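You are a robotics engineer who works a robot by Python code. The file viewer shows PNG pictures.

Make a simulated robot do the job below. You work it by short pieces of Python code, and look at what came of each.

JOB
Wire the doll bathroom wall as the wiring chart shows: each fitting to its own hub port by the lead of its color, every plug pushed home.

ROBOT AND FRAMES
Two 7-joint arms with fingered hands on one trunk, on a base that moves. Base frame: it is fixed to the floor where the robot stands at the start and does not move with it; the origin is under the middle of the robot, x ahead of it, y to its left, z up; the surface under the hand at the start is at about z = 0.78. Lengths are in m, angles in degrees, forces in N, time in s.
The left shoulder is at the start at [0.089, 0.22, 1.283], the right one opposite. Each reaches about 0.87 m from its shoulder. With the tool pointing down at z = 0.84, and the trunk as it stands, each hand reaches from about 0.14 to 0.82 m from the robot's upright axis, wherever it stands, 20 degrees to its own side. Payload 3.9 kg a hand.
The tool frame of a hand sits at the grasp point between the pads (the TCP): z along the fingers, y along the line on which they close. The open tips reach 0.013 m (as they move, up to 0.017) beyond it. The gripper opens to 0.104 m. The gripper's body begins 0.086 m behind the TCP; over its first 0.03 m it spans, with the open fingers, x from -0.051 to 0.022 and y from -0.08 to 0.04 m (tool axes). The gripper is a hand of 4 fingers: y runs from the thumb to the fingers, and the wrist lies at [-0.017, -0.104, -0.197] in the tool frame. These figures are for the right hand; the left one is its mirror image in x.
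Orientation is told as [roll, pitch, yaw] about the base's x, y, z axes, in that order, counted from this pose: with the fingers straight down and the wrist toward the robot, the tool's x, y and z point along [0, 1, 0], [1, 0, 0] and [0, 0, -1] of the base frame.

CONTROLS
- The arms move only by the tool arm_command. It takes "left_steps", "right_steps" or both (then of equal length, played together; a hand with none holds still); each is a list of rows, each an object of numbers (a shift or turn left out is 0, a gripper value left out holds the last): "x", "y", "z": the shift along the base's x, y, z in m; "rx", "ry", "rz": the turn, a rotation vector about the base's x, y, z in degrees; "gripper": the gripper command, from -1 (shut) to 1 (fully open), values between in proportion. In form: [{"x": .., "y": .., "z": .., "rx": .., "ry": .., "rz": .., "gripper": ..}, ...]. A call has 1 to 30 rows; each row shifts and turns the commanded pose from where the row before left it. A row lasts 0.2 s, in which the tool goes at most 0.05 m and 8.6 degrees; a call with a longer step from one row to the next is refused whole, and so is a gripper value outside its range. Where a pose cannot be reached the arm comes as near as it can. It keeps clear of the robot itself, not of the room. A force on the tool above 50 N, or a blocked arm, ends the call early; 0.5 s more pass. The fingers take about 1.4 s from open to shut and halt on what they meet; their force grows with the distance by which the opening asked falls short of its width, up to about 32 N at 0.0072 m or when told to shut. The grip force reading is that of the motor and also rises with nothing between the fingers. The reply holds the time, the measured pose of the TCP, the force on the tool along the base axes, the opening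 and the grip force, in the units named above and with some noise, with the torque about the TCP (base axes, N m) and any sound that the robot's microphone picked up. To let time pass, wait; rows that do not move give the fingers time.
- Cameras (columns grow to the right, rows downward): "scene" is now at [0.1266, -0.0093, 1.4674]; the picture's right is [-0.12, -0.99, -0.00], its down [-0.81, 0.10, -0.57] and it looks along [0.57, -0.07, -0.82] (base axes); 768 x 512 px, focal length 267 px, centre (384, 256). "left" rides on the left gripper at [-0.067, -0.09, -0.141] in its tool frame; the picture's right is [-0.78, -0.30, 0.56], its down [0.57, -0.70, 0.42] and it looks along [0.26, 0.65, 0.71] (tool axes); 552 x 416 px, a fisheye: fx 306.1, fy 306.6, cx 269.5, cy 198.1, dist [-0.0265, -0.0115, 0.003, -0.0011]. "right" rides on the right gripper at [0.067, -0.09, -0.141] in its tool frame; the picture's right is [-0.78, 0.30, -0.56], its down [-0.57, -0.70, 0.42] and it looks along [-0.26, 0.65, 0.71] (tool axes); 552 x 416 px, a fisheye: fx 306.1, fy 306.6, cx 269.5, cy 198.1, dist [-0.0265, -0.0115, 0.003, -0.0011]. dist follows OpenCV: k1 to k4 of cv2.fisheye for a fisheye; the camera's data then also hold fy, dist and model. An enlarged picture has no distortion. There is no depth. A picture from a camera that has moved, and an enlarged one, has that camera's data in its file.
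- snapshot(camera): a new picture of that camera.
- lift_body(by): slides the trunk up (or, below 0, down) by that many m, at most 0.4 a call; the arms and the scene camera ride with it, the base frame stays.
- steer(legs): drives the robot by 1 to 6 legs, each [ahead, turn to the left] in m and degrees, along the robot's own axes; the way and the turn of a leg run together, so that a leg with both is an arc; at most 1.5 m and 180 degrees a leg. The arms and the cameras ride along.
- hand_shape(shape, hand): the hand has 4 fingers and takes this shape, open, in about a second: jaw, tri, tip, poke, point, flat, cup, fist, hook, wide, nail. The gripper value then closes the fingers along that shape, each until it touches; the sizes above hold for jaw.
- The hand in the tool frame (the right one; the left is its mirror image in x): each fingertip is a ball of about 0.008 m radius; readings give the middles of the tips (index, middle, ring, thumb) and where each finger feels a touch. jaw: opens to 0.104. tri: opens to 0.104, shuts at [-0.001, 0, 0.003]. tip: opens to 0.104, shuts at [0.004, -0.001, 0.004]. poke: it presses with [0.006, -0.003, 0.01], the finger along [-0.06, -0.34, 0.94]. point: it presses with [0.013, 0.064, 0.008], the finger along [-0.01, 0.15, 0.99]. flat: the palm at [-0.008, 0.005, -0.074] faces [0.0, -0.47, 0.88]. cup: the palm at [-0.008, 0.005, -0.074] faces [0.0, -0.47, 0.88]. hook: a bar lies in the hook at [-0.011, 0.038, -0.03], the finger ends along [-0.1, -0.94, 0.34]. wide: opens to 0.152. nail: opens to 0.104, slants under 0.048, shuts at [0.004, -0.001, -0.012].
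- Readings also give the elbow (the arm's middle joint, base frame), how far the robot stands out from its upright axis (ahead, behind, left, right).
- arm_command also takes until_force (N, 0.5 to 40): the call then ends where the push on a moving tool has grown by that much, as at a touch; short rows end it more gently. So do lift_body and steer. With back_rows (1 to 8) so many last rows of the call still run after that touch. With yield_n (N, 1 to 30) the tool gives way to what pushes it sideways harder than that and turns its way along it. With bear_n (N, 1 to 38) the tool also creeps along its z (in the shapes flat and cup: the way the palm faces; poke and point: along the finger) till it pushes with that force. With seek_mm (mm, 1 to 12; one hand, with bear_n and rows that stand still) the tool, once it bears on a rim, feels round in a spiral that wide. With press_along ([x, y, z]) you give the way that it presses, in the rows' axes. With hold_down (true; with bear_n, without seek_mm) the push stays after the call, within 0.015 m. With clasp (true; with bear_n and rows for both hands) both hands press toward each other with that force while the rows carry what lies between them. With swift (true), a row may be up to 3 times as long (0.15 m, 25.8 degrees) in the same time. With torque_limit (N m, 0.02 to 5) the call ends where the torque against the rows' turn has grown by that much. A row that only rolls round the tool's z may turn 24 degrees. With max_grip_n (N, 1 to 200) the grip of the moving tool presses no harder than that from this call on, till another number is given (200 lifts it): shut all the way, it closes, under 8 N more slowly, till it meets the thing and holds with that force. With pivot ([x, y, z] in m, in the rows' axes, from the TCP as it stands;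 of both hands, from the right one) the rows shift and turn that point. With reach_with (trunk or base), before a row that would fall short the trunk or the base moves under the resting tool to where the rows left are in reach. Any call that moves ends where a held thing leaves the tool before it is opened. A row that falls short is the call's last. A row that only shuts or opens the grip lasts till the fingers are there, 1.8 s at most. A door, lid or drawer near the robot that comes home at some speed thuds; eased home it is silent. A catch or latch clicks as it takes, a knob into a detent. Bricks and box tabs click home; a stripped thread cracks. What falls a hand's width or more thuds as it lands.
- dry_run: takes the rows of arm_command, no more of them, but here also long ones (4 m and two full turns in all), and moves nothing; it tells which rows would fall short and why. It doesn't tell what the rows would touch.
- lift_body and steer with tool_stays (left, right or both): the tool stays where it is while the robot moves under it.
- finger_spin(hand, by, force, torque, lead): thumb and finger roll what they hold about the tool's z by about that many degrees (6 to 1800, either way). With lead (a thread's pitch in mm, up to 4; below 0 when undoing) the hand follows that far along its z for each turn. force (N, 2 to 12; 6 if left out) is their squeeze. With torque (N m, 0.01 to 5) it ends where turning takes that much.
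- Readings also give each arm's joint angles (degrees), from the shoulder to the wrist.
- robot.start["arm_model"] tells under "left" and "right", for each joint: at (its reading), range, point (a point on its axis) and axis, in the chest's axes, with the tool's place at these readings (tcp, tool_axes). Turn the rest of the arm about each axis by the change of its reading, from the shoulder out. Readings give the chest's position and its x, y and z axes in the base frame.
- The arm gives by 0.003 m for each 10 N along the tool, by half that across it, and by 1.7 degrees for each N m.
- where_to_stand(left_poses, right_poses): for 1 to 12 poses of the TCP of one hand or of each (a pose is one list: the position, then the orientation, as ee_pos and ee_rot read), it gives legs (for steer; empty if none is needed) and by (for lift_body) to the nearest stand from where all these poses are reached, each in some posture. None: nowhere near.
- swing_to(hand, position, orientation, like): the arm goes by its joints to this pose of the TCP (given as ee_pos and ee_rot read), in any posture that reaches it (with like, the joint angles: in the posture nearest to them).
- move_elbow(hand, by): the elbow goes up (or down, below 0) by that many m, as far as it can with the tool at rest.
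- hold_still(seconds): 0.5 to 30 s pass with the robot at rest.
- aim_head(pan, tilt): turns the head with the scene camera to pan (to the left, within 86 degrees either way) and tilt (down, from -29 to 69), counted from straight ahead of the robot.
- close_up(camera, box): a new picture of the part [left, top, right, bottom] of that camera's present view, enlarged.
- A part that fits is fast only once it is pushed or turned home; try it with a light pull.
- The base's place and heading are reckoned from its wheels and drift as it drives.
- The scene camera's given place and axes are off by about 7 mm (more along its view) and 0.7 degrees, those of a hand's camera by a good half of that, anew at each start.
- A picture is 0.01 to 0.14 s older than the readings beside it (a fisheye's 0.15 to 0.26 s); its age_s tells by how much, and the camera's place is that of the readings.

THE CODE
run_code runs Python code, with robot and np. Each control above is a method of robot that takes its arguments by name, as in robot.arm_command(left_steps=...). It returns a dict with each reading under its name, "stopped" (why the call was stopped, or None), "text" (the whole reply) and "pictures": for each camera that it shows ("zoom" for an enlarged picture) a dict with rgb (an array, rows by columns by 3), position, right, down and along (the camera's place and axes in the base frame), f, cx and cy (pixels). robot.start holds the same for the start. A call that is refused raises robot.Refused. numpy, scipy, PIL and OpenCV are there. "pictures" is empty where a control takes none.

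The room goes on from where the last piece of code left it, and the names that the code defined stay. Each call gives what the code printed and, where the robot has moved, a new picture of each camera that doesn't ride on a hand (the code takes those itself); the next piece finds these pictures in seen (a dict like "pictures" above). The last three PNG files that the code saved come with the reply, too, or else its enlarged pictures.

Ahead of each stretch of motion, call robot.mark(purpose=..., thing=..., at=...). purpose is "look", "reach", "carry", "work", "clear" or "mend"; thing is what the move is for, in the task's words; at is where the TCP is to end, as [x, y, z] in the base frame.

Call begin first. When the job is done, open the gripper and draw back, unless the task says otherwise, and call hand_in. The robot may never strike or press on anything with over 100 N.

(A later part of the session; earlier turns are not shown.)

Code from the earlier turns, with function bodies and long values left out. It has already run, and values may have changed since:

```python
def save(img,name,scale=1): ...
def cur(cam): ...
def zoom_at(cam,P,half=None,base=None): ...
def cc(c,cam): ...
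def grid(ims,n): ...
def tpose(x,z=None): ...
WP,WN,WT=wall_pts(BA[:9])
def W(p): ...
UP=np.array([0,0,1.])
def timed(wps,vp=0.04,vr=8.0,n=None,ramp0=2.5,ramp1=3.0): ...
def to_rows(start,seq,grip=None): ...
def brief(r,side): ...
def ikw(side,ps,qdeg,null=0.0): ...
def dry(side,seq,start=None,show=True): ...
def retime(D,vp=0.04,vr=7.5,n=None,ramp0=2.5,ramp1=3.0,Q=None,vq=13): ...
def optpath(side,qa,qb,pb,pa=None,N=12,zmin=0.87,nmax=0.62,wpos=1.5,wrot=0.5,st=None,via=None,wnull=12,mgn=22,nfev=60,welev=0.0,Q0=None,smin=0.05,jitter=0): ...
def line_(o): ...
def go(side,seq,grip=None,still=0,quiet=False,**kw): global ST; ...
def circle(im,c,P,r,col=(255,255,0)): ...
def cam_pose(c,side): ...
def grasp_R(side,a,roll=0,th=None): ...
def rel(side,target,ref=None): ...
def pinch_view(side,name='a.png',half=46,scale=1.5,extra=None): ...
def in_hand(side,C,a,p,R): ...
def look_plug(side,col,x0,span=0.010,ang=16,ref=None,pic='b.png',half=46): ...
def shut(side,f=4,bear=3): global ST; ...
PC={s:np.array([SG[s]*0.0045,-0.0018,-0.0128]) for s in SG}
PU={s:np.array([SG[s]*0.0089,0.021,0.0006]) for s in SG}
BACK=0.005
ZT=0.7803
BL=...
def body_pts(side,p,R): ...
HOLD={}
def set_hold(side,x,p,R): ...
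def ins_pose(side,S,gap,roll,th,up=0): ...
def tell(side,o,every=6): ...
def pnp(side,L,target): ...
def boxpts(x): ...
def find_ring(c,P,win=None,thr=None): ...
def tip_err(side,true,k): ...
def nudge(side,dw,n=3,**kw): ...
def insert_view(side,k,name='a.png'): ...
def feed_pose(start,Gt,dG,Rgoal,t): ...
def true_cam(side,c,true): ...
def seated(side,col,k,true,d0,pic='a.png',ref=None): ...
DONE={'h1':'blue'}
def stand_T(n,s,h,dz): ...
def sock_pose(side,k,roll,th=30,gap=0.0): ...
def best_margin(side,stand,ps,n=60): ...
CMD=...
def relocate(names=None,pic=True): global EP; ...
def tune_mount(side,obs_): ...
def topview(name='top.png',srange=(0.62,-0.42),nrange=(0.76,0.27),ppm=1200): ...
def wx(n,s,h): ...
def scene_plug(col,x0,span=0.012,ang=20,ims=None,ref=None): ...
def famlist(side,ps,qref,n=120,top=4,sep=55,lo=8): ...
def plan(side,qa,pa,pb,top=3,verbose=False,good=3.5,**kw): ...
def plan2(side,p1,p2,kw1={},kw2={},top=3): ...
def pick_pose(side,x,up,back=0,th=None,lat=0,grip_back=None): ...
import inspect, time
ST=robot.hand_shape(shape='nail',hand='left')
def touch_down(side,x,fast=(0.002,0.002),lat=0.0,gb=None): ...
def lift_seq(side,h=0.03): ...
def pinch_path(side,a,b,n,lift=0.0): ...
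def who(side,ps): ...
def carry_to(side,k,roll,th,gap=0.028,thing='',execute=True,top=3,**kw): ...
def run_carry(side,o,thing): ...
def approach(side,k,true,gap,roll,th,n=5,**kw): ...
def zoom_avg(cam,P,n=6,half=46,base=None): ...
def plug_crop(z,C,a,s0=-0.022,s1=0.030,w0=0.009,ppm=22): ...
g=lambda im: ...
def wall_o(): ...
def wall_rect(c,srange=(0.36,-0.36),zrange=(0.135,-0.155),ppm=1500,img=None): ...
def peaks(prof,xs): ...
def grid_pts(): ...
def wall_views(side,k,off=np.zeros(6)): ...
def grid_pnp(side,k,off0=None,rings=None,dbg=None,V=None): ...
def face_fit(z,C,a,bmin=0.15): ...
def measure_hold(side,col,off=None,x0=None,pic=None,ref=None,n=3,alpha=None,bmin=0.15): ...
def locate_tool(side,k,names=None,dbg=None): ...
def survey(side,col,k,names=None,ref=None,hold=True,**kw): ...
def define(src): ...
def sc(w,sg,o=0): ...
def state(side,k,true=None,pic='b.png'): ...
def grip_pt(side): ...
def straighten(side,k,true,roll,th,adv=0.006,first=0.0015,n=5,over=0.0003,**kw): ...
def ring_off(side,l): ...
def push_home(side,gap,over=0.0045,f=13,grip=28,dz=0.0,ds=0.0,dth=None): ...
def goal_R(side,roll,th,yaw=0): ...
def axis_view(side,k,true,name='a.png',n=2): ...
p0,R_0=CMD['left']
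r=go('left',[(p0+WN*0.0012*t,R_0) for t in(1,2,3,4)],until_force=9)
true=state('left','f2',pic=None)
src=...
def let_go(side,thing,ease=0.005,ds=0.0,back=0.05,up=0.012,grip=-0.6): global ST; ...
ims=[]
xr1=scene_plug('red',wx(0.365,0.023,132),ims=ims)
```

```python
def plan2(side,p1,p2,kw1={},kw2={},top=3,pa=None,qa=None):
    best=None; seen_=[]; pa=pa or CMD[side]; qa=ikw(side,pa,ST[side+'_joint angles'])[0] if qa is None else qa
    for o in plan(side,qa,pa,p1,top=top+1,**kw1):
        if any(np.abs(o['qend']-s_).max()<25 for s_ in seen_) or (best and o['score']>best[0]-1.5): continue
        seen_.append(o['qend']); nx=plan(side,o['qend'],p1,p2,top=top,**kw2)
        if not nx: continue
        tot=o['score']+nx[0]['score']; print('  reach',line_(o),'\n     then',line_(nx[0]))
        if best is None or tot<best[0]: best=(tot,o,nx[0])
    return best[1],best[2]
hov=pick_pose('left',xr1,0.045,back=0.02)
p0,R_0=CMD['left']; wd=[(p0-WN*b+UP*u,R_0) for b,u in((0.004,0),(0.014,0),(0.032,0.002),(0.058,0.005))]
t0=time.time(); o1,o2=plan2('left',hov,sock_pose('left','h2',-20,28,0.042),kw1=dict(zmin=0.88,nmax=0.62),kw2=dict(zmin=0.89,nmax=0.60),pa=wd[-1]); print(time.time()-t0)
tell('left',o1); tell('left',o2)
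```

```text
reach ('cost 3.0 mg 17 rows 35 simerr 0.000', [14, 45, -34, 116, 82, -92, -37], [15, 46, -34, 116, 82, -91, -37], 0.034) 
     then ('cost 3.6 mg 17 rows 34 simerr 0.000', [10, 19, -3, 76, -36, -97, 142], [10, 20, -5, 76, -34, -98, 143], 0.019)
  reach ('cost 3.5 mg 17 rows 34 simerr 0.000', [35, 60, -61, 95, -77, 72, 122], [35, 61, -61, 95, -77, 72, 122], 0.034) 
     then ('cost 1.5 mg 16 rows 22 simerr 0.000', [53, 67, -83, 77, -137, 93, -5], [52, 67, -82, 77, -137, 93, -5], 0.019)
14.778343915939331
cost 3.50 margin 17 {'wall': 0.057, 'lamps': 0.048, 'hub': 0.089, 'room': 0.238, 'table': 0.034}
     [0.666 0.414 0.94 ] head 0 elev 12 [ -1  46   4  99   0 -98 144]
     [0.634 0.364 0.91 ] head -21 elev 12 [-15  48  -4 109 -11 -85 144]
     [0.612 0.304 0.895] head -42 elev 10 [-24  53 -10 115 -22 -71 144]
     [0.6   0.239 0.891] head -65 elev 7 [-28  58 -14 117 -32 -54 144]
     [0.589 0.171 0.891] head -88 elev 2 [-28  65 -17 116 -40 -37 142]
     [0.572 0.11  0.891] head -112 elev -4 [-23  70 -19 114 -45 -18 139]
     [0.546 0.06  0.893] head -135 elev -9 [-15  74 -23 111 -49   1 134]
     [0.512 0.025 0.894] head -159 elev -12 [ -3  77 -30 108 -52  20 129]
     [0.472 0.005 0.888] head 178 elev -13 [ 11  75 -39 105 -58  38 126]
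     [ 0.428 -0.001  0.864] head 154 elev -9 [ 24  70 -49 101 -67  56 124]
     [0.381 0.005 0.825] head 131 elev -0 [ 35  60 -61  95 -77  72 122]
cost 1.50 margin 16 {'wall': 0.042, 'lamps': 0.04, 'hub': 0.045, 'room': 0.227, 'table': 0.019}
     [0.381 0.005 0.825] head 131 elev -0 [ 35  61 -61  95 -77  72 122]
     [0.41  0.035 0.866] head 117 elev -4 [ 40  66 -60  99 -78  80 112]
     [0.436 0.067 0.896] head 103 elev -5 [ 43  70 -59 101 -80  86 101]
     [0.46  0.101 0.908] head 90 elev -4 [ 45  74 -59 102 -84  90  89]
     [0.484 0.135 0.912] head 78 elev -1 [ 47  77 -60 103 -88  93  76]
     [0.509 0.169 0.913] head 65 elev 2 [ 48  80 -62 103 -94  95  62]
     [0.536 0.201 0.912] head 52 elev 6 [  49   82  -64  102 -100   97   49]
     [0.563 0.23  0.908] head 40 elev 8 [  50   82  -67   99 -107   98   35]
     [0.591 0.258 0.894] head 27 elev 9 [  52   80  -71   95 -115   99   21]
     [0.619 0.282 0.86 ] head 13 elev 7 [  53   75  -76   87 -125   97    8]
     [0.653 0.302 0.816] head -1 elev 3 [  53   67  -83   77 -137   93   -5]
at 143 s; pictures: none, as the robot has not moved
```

```python
p0,R_0=CMD['left']; wd=[(p0-WN*b+UP*u,R_0) for b,u in((0.005,0),(0.016,0),(0.036,0.003),(0.062,0.008),(0.088,0.014))]
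qa,_=ikw('left',wd[-1],ST['left_joint angles'])
o=optpath('left',qa,o1['Q'][-1],hov,pa=wd[-1],zmin=0.92,nmax=0.60); tell('left',o); print(line_(o))
rows=wd+retime(o['seq'],Q=o['Q'],ramp0=1.0,ramp1=4); t=dry('left',rows)
if t.startswith('every') and o['simerr']<0.002:
    robot.mark(purpose='reach',thing='red lead, first plug',at=[float(v) for v in hov[0]])
    r=go('left',rows)
    x,inl,sc=look_plug('left','red',xr1,pic='b.png'); save(cur('left')['rgb'],'a.png',1.5)
```

```text
cost 3.72 margin 15 {'wall': 0.087, 'lamps': 0.065, 'hub': 0.119, 'room': 0.268, 'table': 0.034}
     [0.636 0.414 0.949] head 0 elev 12 [  -7   46    6  106    0 -100  144]
     [0.61  0.361 0.934] head -20 elev 13 [-19  48  -1 117 -12 -88 144]
     [0.595 0.298 0.931] head -42 elev 13 [-28  53  -7 123 -23 -74 144]
     [0.589 0.228 0.931] head -65 elev 9 [-32  59 -11 124 -33 -57 144]
     [0.582 0.158 0.931] head -89 elev 4 [-31  65 -13 122 -40 -39 143]
     [0.568 0.092 0.931] head -112 elev -3 [-25  71 -16 119 -46 -20 141]
     [0.546 0.04  0.934] head -135 elev -9 [-15  75 -20 116 -49  -1 136]
     [0.514 0.005 0.935] head -158 elev -13 [ -2  78 -27 112 -52  19 132]
     [ 0.475 -0.011  0.925] head 178 elev -15 [ 12  76 -36 108 -57  38 128]
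     [ 0.43  -0.011  0.885] head 155 elev -11 [ 24  70 -47 102 -66  56 125]
     [0.381 0.005 0.825] head 131 elev -0 [ 35  60 -61  95 -78  72 122]
('cost 3.7 mg 15 rows 34 simerr 0.000', [35, 60, -61, 95, -78, 72, 122], [35, 60, -61, 95, -77, 72, 122], 0.034)
every row is in reach
t 151.8 stop None | left [0.3515, -0.1503, 0.8105] [-23.8, 8.1, -141.8] F [0.5, 0.6, 0.0] open 0.0223 grip 0.0 q [35.4, 60.1, -61.4, 94.8, -77.2, 72.2, 121.4]
    ["left joints allow a turn about the tool's z of: [310.0, -40.0]"]
    off cmd mm [ 1.3 -2.8 -1.2] deg [-0.03  0.13 -0.65]
plug [ 0.3413 -0.1222] head 131.0 inl 1.0 sc 0.93 | pinch rel (fwd,left,up) mm [-28.9  -0.8  44.9]
at 152 s; pictures: scene, b.png, a.png
```

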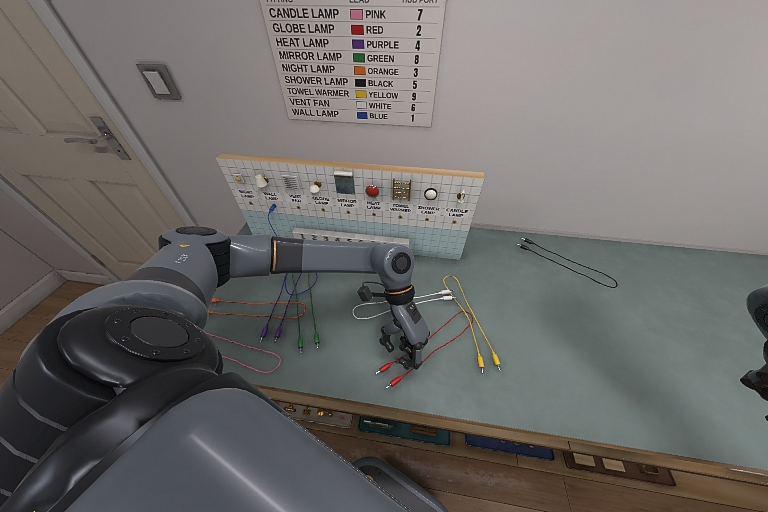

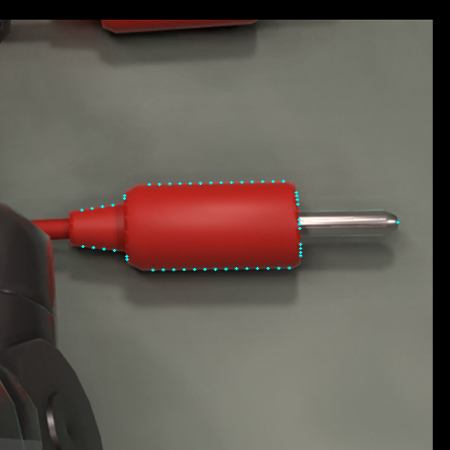

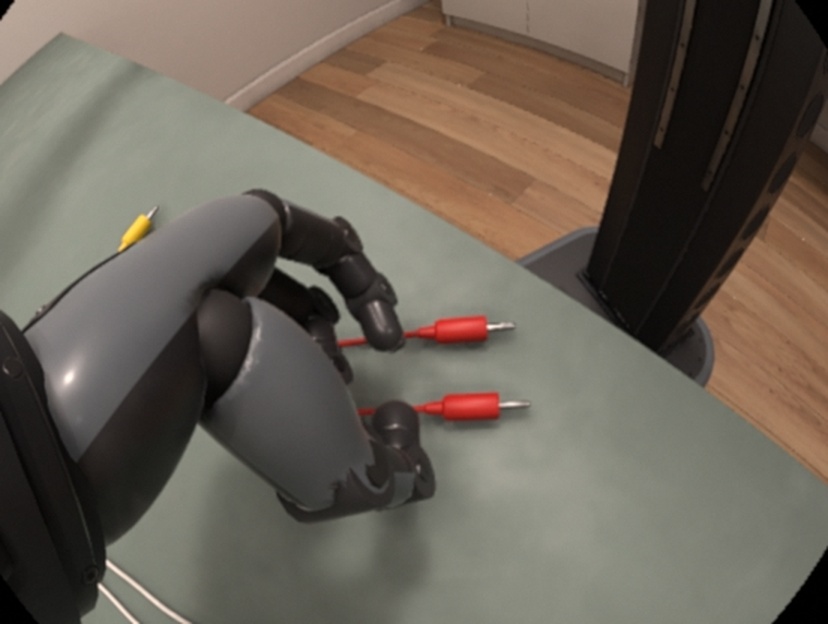

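```python
xr1=x
p,R=cam_pose(cur('left'),'left'); z=cc(zoom_at('scene',p+UP*0.02,base=cc(cur('scene'),'scene')),'scene'); im=z['rgb'].copy(); P,rad=body_pts('left',p,R)
im2=im.copy()
for q,r_ in zip(P,rad): circle(im2,z,q,r_)
save(np.hstack([im[:,150:650],im2[:,150:650]]),'a.png',1.4)
c=cc(cur('left'),'left'); z=cc(zoom_at('left',p+R@np.array([-0.01,0.02,-0.02]),half=70,base=c),'left'); im=z['rgb'].copy()
for q,r_ in zip(P[[1,2,5]],rad[[1,2,5]]): circle(im,z,q,r_)
save(im,'b.png',1.5)
G=grasp_R('left',[1,0,0]); print(((BL[:,:3]*[-1,1,1]-PC['left'])@G.T*1000).round(0)); print(((np.array(ST['left_fingertips'])-PC['left'])@G.T*1000).round(1))
```

```text
[[  -0.   -0.    0.]
 [  -8.   32.    3.]
 [ -23.   42.   26.]
 [   2.  -35.    8.]
 [  -6.  -38.   37.]
 [ -53.   11.    2.]
 [ -32.   25.   61.]
 [ -74.    2.   45.]
 [ -37.  -33.   78.]
 [  31.  -65.  162.]
 [ -52.  -75.  128.]
 [ -58. -107.  173.]]
[[ -1.9  20.4  -2.7]
 [-25.8  -9.2  24.7]
 [-44.7 -19.5  24.5]
 [  3.5 -17.7   0. ]]
at 152 s; pictures: a.png, b.png
```

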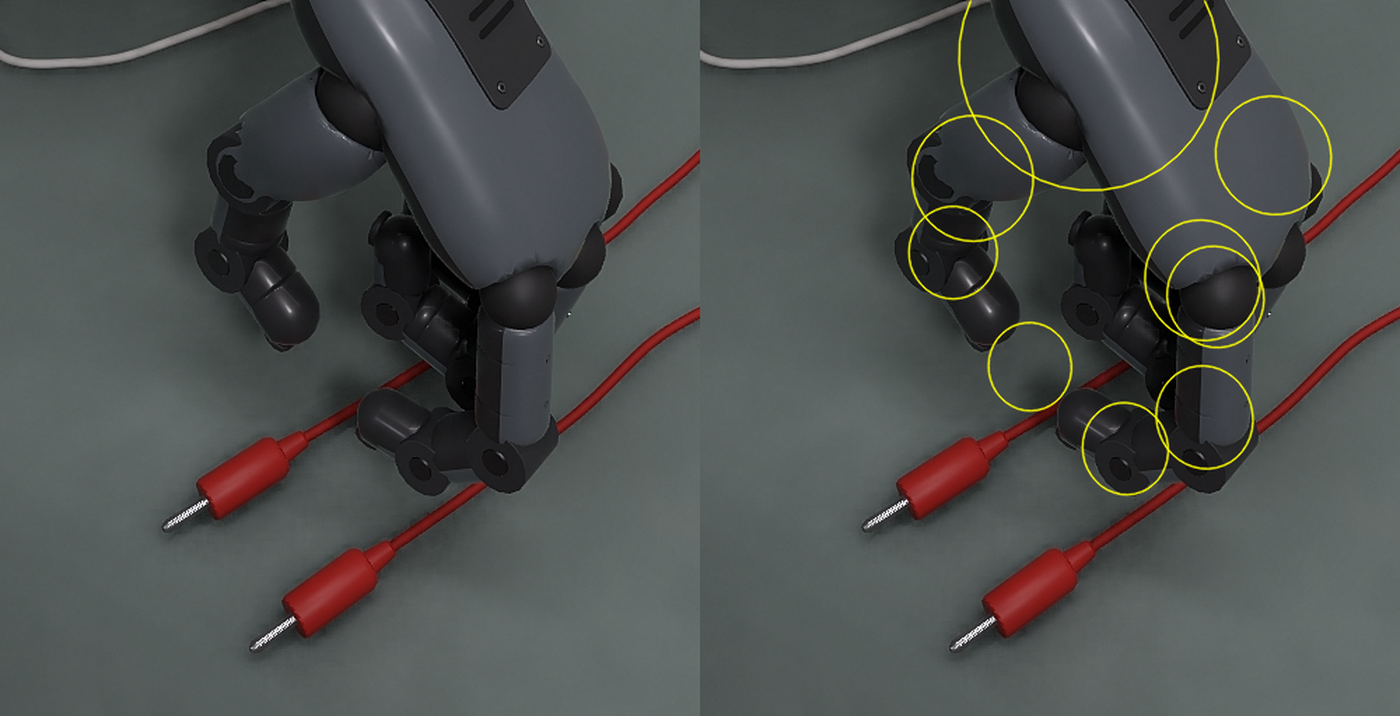

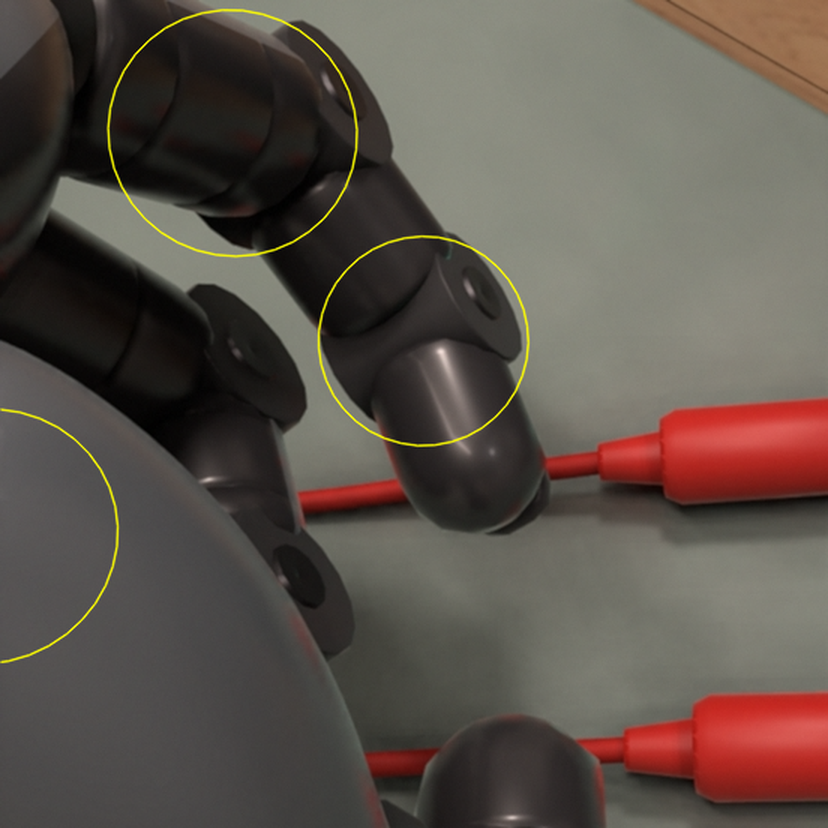

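```python
def lower(side,col,x,up=0.017,lat=0.0,grip=-0.65,th=None,gb=None,thing='',ref=None):
    tg=rel(side,pick_pose(side,x,up,th=th,lat=lat,grip_back=gb)); mid=(tg[0]+UP*0.012,tg[1])
    robot.mark(purpose='reach',thing=thing,at=[float(v) for v in tg[0]-UP*(up-0.009)])
    r=go(side,timed([CMD[side],mid,tg],vp=0.015),grip=grip)
    return look_plug(side,col,x,span=0.004,ang=8,pic='b.png',ref=ref)
def pinch(side,col,x,lat=0.0,gb=None,hmax=0.0112,fast=None,ref=None):
    p,R=cam_pose(cur(side),side); h=(p+R@PC[side])[2]-ZT
    if fast is None: fast=[0.002]*int(max(0,(h-0.0115)//0.002))
    r=touch_down(side,x,fast=fast,lat=lat,gb=gb); p,R=cam_pose(cur(side),side); h=(p+R@PC[side])[2]-ZT
    if not(r['stopped'] and h<hmax): print('NOT DOWN'); pinch_view(side); return False
    r=shut(side,5,2.5); p,R=cam_pose(cur(side),side); m=p+R@PC[side]; a=tpose(x)[1]; x0=np.r_[(m+a*(BACK if gb is None else gb))[:2],x[2]]
    x,inl,sc=look_plug(side,col,x0,span=0.004,ang=12,pic='b.png',ref=ref); C,a=tpose(x); set_hold(side,np.r_[C,x[2],0],p,R); in_hand(side,C,a,p,R); pinch_view(side); return True
x,inl,sc=lower('left','red',xr1,lat=0.002,thing='red lead, first plug')
if inl>0.6 and np.linalg.norm(x[:2]-xr1[:2])<0.003: xr1=x; ok=pinch('left','red',xr1,lat=0.0085)
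```

```text
t 152.9 stop None | left [0.3459, -0.1274, 0.7857] [-23.9, 8.0, -141.3] F [1.0, -0.3, 1.5] open 0.019 grip 0.0 q [31.6, 61.4, -62.3, 95.4, -78.2, 69.0, 119.0]
    ['left_touch: [[-0.0077, 0.0354, -0.0082], -, -, -]', "left joints allow a turn about the tool's z of: [300.0, -40.0]"]
    off cmd mm [ 1.7 -3.1  1.9] deg [-0.06  0.45 -0.81]
plug [ 0.3424 -0.123 ] head 131.0 inl 0.83 sc 0.87 | pinch rel (fwd,left,up) mm [-4.4 -1.7 18.7]
t 154.9 stop stopped in row 7 (left hand): the force on the tool changed by as much as was asked; the commanded pose now lies on the row's line, as far along as the tool got | left [0.3502, -0.1264, 0.7772] [-23.9, 8.0, -141.2] F [0.3, 0.5, -0.5] open 0.0184 grip 0.0 q [31.3, 60.9, -62.5, 93.7, -78.2, 68.9, 117.6]
    ['left_touch: [[-0.0033, 0.0193, -0.0047], -, -, -]', "left joints allow a turn about the tool's z of: [300.0, -40.0]", "stopped in row 7 (left hand): the force on the tool changed by as much as was asked; the commanded pose now lies on the row's line, as far along as the tool got"]
    off cmd mm [0. 0. 0.] deg [0. 0. 0.]
   pinch height mm 10.2 torque [0.0, 0.02, 0.03]
t 156.8 stop None | left [0.3513, -0.1269, 0.7755] [-23.8, 8.1, -141.2] F [1.3, 0.5, 3.4] open 0.0064 grip 5.0 q [31.3, 60.8, -62.5, 93.6, -78.3, 68.9, 117.5]
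    ['left_mean force: [0.11, 0.36, 2.56]', 'left_touch: [[-0.0052, 0.0026, -0.0109], -, -, [-0.0013, -0.0083, -0.0084]]', 'right_mean force: [0.07, -0.35, -0.02]', "left joints allow a turn about the tool's z of: [300.0, -40.0]"]
[[-0.0079, 0.0084, -0.0114], [0.011, -0.0038, -0.0537], [0.0309, -0.0056, -0.062], [-0.0002, -0.0138, -0.0121]]
   pinch height mm 11.0
plug [ 0.3491 -0.1222] head 131.2 inl 0.6 sc 0.77 | pinch rel (fwd,left,up) mm [-5.4 -0.3 11. ]
  plug centre from pinch (fwd,left,up) mm [ 5.4  0.3 -5.1] tilt 25.0 side 0.2
at 157 s; pictures: scene, b.png, a.png
```

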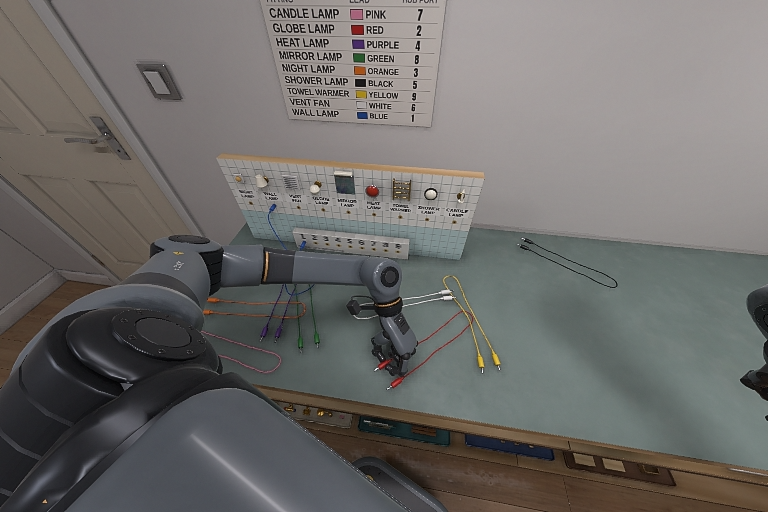

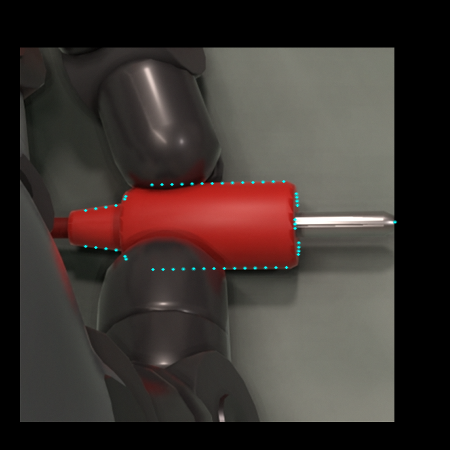

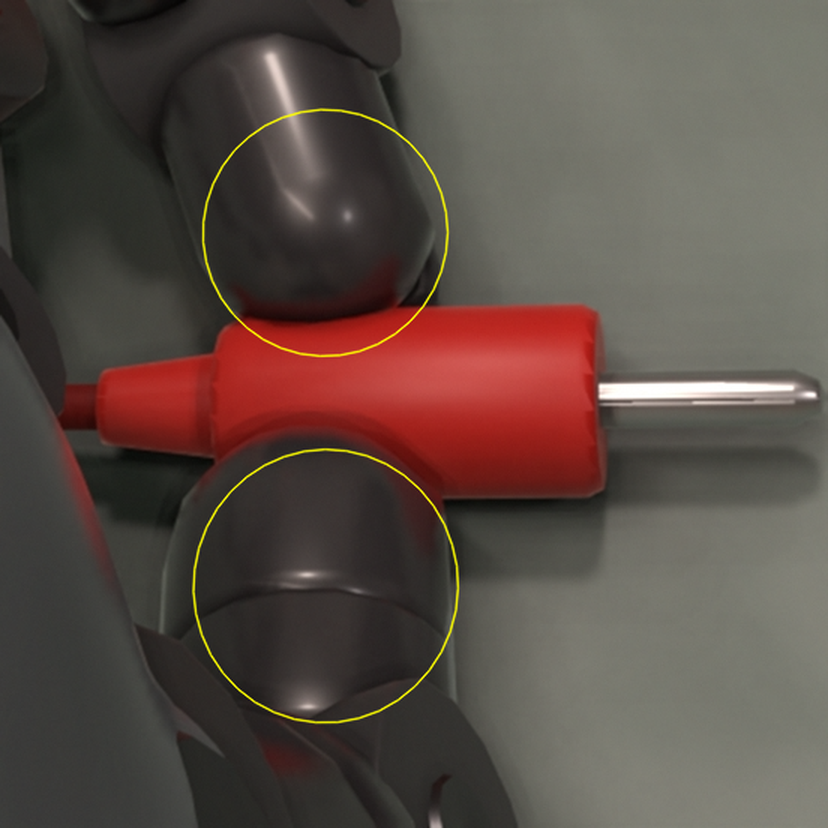

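```python
def norm_hold(side,up=-0.0033):
    H=HOLD[side]; G=grasp_R(side,[1,0,0]); cu=(G@(H['C']-PC[side]))[2]; d=G.T@np.array([0,0,up-cu]); H['C']=H['C']+d; H['tip']=H['tip']+d
norm_hold('left')
o=carry_to('left','h2',-20,28,thing='red plug to hub port 2',zmin=0.89)
if o['ok']:
    true=survey('left','red','h2'); save(cur('left')['rgb'],'a.png',1.5)
```

```text
('cost 1.5 mg 16 rows 22 simerr 0.000', [52, 68, -81, 78, -137, 93, -5], [51, 68, -80, 78, -138, 94, -5], 0.018)
     ('cost 3.9 mg 19 rows 34 simerr 0.000', [9, 17, -1, 76, -38, -96, 141], [10, 16, 0, 76, -39, -95, 140], 0.018)
     ('cost 5.9 mg 16 rows 37 simerr 0.000', [8, 21, 10, 90, 143, 99, -56], [9, 13, 16, 92, 134, 95, -62], 0.009)
every row is in reach
cost 1.51 margin 16 {'wall': 0.042, 'lamps': 0.041, 'hub': 0.045, 'room': 0.227, 'table': 0.018}
     [0.374 0.024 0.823] head 131 elev 0 [ 32  64 -61  98 -77  71 121]
     [0.404 0.053 0.865] head 117 elev -4 [ 37  69 -59 102 -77  79 110]
     [0.431 0.083 0.895] head 103 elev -5 [ 41  73 -58 104 -79  85 100]
     [0.455 0.115 0.908] head 90 elev -4 [ 43  77 -58 105 -83  90  88]
     [0.48  0.147 0.913] head 77 elev -1 [ 45  80 -59 105 -88  93  75]
     [0.506 0.178 0.913] head 65 elev 2 [ 46  82 -60 105 -94  95  62]
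     [0.533 0.208 0.912] head 52 elev 6 [  47   84  -62  103 -100   97   48]
     [0.561 0.236 0.908] head 39 elev 9 [  49   84  -65  101 -107   98   34]
     [0.59  0.261 0.894] head 27 elev 9 [  50   81  -69   96 -116   99   21]
     [0.619 0.283 0.859] head 13 elev 7 [  51   76  -75   88 -126   97    8]
     [0.653 0.301 0.814] head -1 elev 3 [  52   68  -81   78 -137   93   -5]
t 163.1 stop None | left [0.7211, 0.0182, 0.8018] [-33.8, -9.2, 87.5] F [0.3, -0.3, 0.0] open 0.0041 grip 4.5 q [50.9, 67.8, -79.8, 77.5, -138.2, 93.6, -5.1]
    ['left_touch: [[-0.0047, 0.0031, -0.0104], -, -, [-0.0019, -0.0065, -0.0099]]', "left joints allow a turn about the tool's z of: [80.0, -360.0]"]
    off cmd mm [-1.3  0.7  0. ] deg [-0.2  -0.12  0.24]
  grid pts 240 inliers 1.00 median 0.11 rings res mm [ 0.07 -0.01 -0.01 -0.13 -0.07 -0.29] off [-0.2 -0.2 -1.  -0.6  0.6 -0.7]
  plug centre from pinch (fwd,left,up) mm [ 5.8 -0.8 -3.6] tilt 21.5 side -0.2
  fit [0.54] coarse 0.77 face alpha 7.6 (np.float64(0.89), np.float64(0.83)) res mm side 0.04 {4: [-0.04, 0.01, -0.39, 0.3], 5: [-0.09]} prior [-0.3  0.2 -1.1]
  rings ['h2', 'h3', 'h4'] tip - socket (n,s,z) mm [-28.54  -1.     2.28] axis yaw -2.2 elev 6.2 camera [ -38. -107.  128.]
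at 163 s; pictures: scene, survey.png, a.png
```

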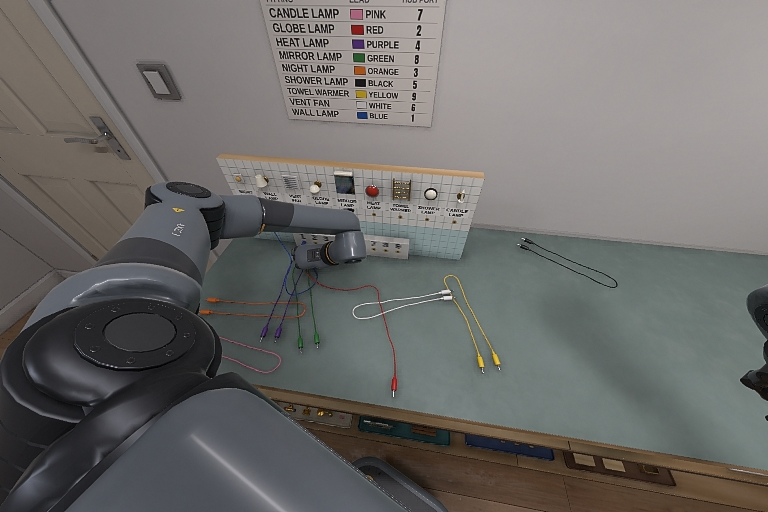

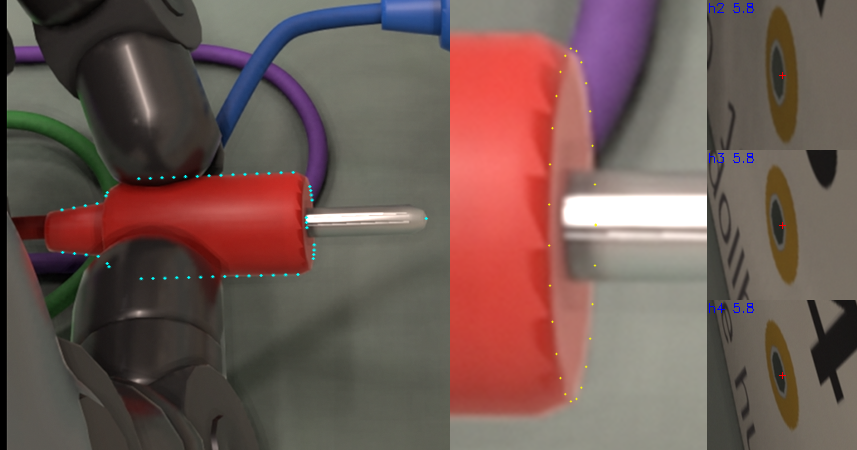

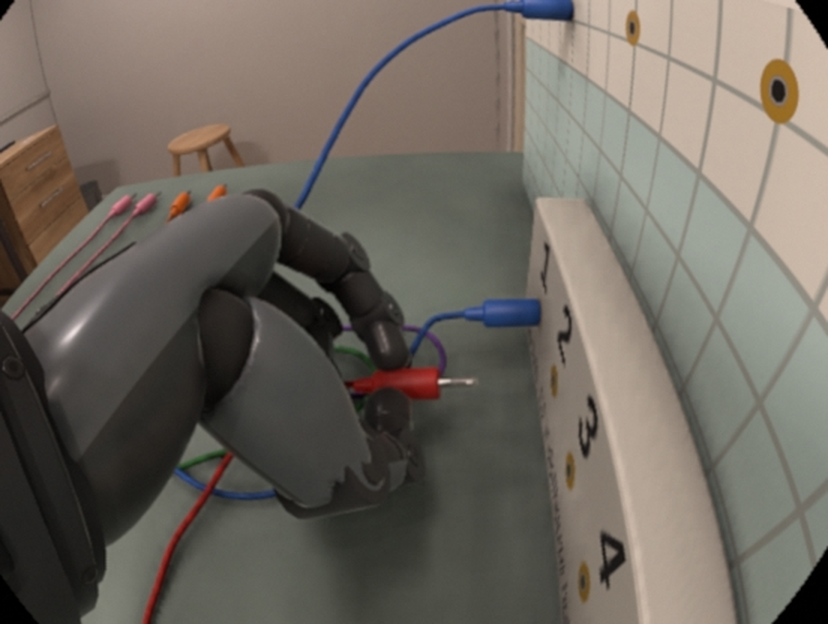

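```python
robot.mark(purpose='carry',thing='red plug to hub port 2',at=[float(v) for v in ins_pose('left',WP['h2'],0.003,-20,26)[0]])
r=approach('left','h2',true,0.003,-20,26,n=6,until_force=2.5)
true=survey('left','red','h2'); print(who('left',true)); z=insert_view('left','h2','b.png')
```

```text
t 164.7 stop None | left [0.7448, 0.0119, 0.8012] [-32.0, -10.0, 87.7] F [0.1, -0.3, 0.1] open 0.0041 grip 4.3 q [52.3, 64.2, -79.2, 69.2, -137.4, 92.3, -10.8]
    ['left_touch: [[-0.005, 0.0025, -0.0098], -, -, [-0.0018, -0.0061, -0.0102]]', "left joints allow a turn about the tool's z of: [80.0, -200.0]"]
    off cmd mm [-0.9  3.9  0.7] deg [-0.23 -0.12  0.01]
  grid pts 225 inliers 0.99 median 0.11 rings res mm [ 0.15  0.12  0.1  -0.18  0.07 -0.26] off [-0.4  0.4  0.6 -0.4 -0.8  0.1]
  plug centre from pinch (fwd,left,up) mm [ 5.8 -0.8 -3.5] tilt 21.5 side -0.1
  fit [0.54] coarse 0.78 face alpha 7.6 (np.float64(0.89), np.float64(0.79)) res mm side 0.02 {4: [-0.01, 0.02, 0.59, 0.33], 5: [-0.1]} prior [-0.2  0.3 -0.8]
  rings ['h2', 'h3', 'h4'] tip - socket (n,s,z) mm [-4.45  1.77 -0.51] axis yaw -1.7 elev 4.2 camera [  -9. -105.  125.]
[(13, 9, 'wall'), (17, 3, 'table'), (26, 4, 'hub')]
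at 165 s; pictures: scene, survey.png, b.png
```

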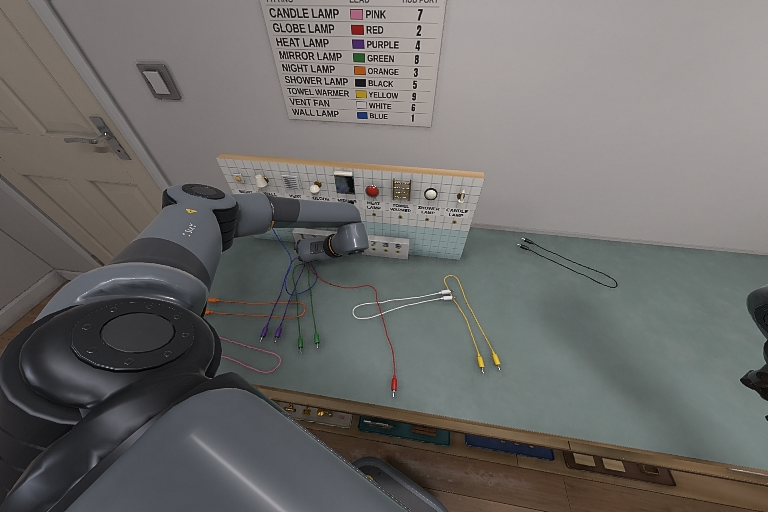

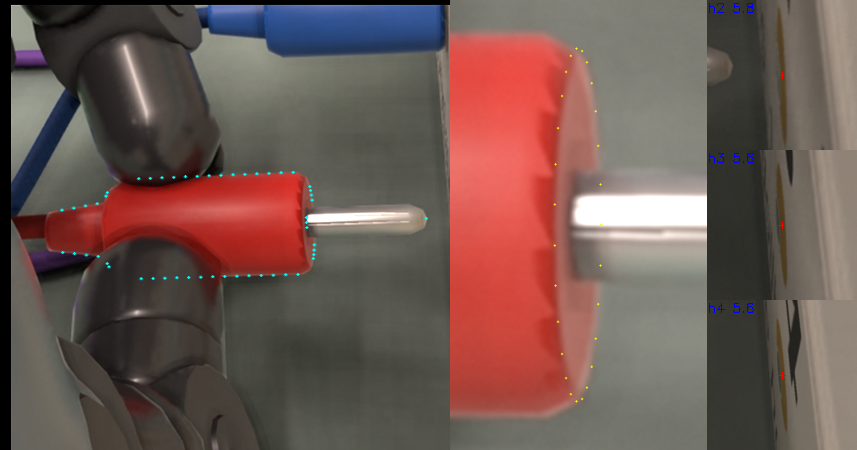

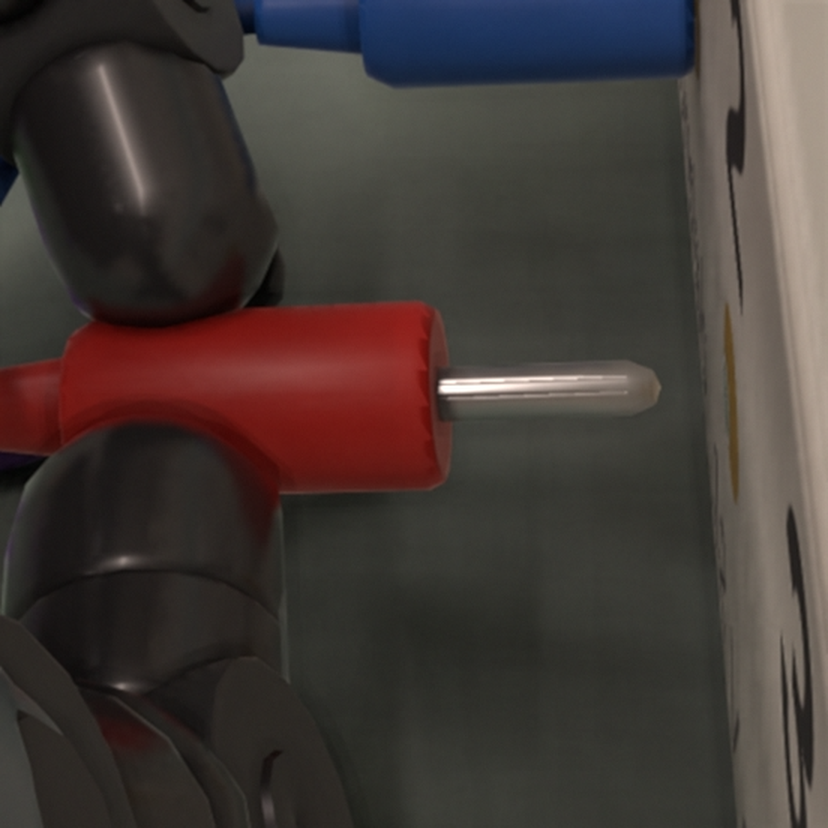

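```python
def enter(side,k,true,depth=0.003,tol=0.0009,tries=3):
    """line the tip up at the mouth, then feed it in; returns the last true pose"""
    for i in range(tries):
        e=tip_err(side,true,k); lat=np.hypot(e[1],e[2])
        if lat<tol or (e[0]>-0.0008):
            r=nudge(side,[depth-e[0]+0.0005,-e[1]*(lat<0.002),-e[2]*(lat<0.002)],n=3,until_force=2,quiet=True); print('  feed',(e*1000).round(1),r['stopped'] and 'touch')
            return state(side,k),r
        adv=max(0.0005,-0.0012-e[0]); r=nudge(side,[adv,-e[1],-e[2]],n=3,until_force=2,quiet=True); print('  line up',(e*1000).round(1),r['stopped'] and 'touch')
        true=state(side,k,pic=None)
        if r['stopped']: break
    insert_view(side,k,'b.png'); return true,r
robot.mark(purpose='work',thing='push the red plug into hub port 2',at=[float(v) for v in CMD['left'][0]+WN*0.018])
true,r=enter('left','h2',true)
```

```text
line up [-4.4  1.8 -0.5] None
  grid pts 171 inliers 0.97 median 0.14 rings res mm [] off [-1.7 -0.9 -0.8 -0.3 -0.8 -2.4]
  free-hold tip [-1.44  1.18 -0.03] grip point [-32.91   2.11  -2.36] F(n,s,z) [-1.2 -0.1  0.4] [(10, 9, 'wall'), (18, 3, 'table'), (23, 4, 'hub')]
  line up [-1.4  1.2 -0. ] None
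  grid pts 170 inliers 0.97 median 0.15 rings res mm [] off [ 0.5 -0.7  0.9  0.1  0.2 -0.6]
  free-hold tip [ 0.41  0.08 -0.02] grip point [-31.05   1.02  -2.37] F(n,s,z) [ 0.4  0.3 -0.5] [(8, 9, 'wall'), (17, 3, 'hub'), (21, 4, 'hub')]
  feed [ 0.4  0.1 -0. ] None
  grid pts 167 inliers 0.98 median 0.10 rings res mm [] off [-0.4  0.3 -0.2  0.8  0.2  1.1]
  free-hold tip [ 2.52 -0.54  0.23] grip point [-28.95   0.36  -2.1 ] F(n,s,z) [-1.1  0.4 -0.1] [(6, 9, 'wall'), (15, 3, 'hub'), (19, 4, 'hub')]
at 167 s; pictures: scene, b.png
```

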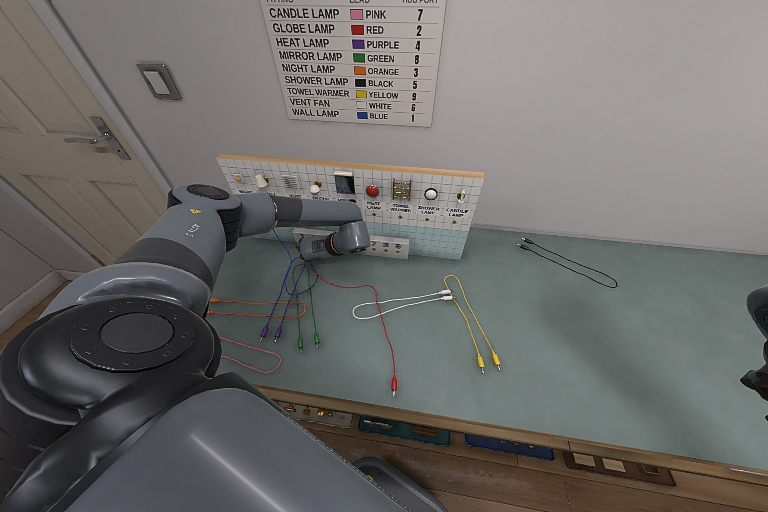

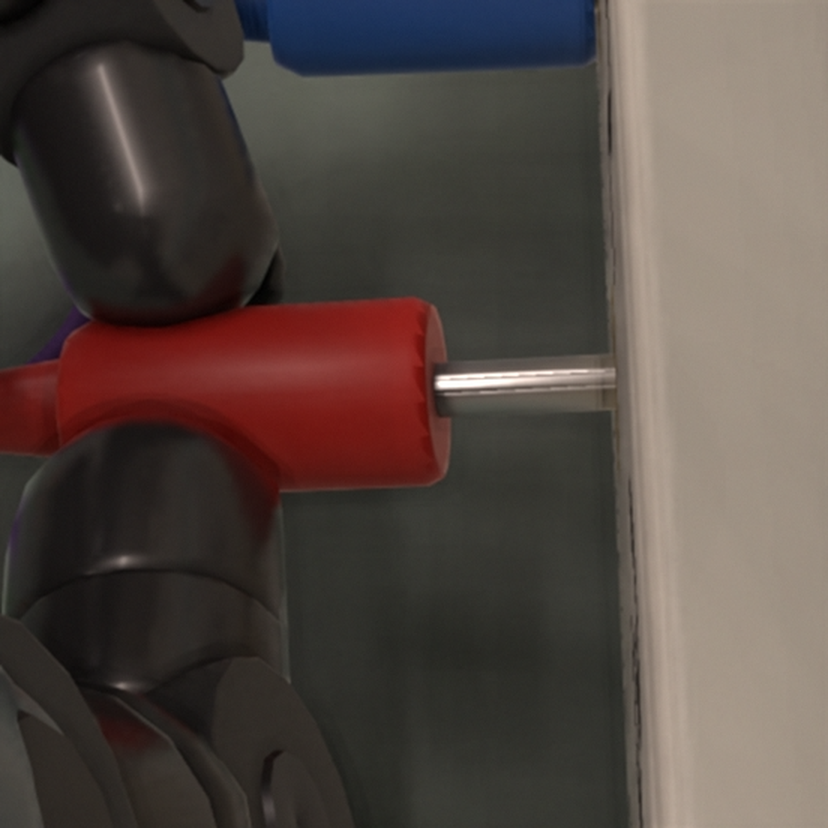

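```python
def thumb_dir(side,R):
    u=-(R@PU[side]); u=u-WN*(u@WN); return u/np.linalg.norm(u)
def straighten(side,k,true,roll,th,adv=0.006,first=0.0015,n=5,over=0.0003,bias=0.0005,yaw=2,**kw):
    Gt=grip_pt(side); g=W(true[0]+true[1]@Gt)-W(WP[k]); Rg=rel(side,(true[0],goal_R(side,roll,th,yaw)),ref=true)[1]; seq=[]; td=thumb_dir(side,true[1])
    for i in range(n):
        t=i/(n-1); tl=min(1,t*1.25); seq.append(feed_pose(CMD[side],Gt,WN*(first+(adv-first)*t)+(-WT*g[1]+UP*(over-g[2])+td*bias)*tl,Rg,t))
    return go(side,seq,**kw)
r=straighten('left','h2',true,-20,33,adv=0.005,first=0.001,until_force=6.5); print(r['left_wrist_torque'])
true=state('left','h2',pic=None); axis_view('left','h2',true)
```

```text
t 169.0 stop None | left [0.7551, 0.0023, 0.8033] [-38.7, -7.7, 88.3] F [-2.8, 1.9, -1.5] open 0.0042 grip 9.8 q [52.0, 63.6, -79.6, 69.9, -141.4, 90.7, -4.0]
    ['left_touch: [[-0.0056, 0.0025, -0.0082], -, -, [-0.0011, -0.0065, -0.0075]]', "left joints allow a turn about the tool's z of: [80.0, -360.0]"]
    off cmd mm [-0.9  3.  -0.2] deg [ 0.03  0.06 -0.02]
[0.03, 0.0, -0.02]
  grid pts 233 inliers 0.98 median 0.12 rings res mm [ 0.1   0.03  0.11 -0.15  0.06 -0.32] off [-0.  -0.2 -0.8 -0.4  0.5 -1.7]
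  free-hold tip [ 6.38 -1.28  5.24] grip point [-24.55  -0.07  -0.95] F(n,s,z) [-3.3  0.6 -1.5] [(11, 3, 'hub'), (18, 4, 'hub'), (19, 9, 'wall')]
  index, thumb [array([-25.8,  10. ,   4.9]), array([-25.8, -12. ,  -3.4])]
at 169 s; pictures: scene, a.png
```

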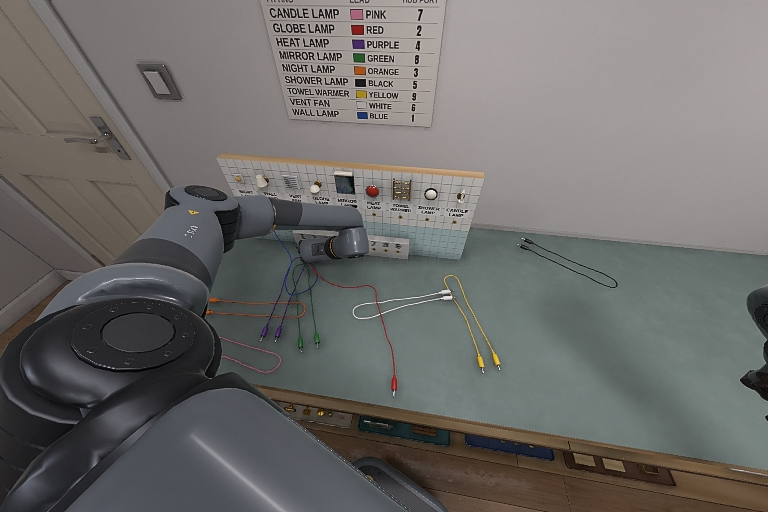

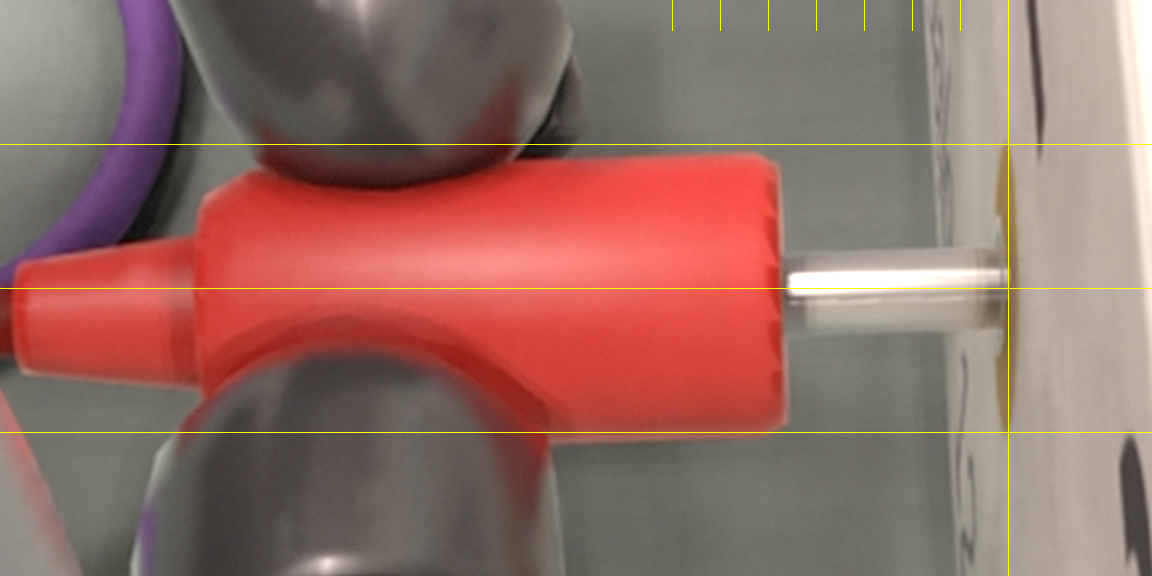

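```python
def push(side,adv,lat=np.zeros(3),pre=np.zeros(3),f=14,grip=30,step=0.0018,wait=2):
    p0,R_0=CMD[side]; n=int(np.ceil(adv/step)); seq=[(p0+pre*min(1,(i+1)/max(1,wait))+WN*1e-4*(i+1),R_0) for i in range(wait)]+[(p0+pre+(WN*adv+lat)*i/n,R_0) for i in range(1,n+1)]
    r=go(side,seq,grip=-1,max_grip_n=grip,until_force=f); print('  torque',r[side+'_wrist_torque']); return r
td=thumb_dir('left',true[1])
r=push('left',0.009,lat=td*0.0012,pre=UP*0.0012-WT*0.0006)
true=state('left','h2',pic=None); axis_view('left','h2',true)
```

```text
t 170.9 stop None | left [0.7617, 0.0022, 0.8033] [-38.9, -7.7, 88.8] F [-6.9, 8.8, -0.3] open 0.0004 grip 30.2 q [52.5, 62.3, -79.4, 67.3, -141.4, 90.5, -5.0]
    ['left_touch: [[-0.0052, 0.004, -0.0078], -, -, [0.0018, -0.0046, -0.01]]', "left joints allow a turn about the tool's z of: [80.0, -200.0]"]
    off cmd mm [-1.9  8.1 -1. ] deg [ 0.03 -0.14  0.45]
  torque [-0.07, -0.05, 0.1]
  grid pts 217 inliers 1.00 median 0.10 rings res mm [ 0.13 -0.43] off [-0.6 -0.2  1.6  0.5 -0.6  2.1]
  free-hold tip [12.09 -0.22  5.76] grip point [-18.85   0.72  -0.44] F(n,s,z) [-9.9  5.3 -0.3] [(5, 3, 'hub'), (12, 4, 'hub'), (13, 9, 'wall')]
  index, thumb [array([-19.2,   9.6,   5.1]), array([-24.6,  -8.9,  -2.5])]
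at 171 s; pictures: scene, a.png
```

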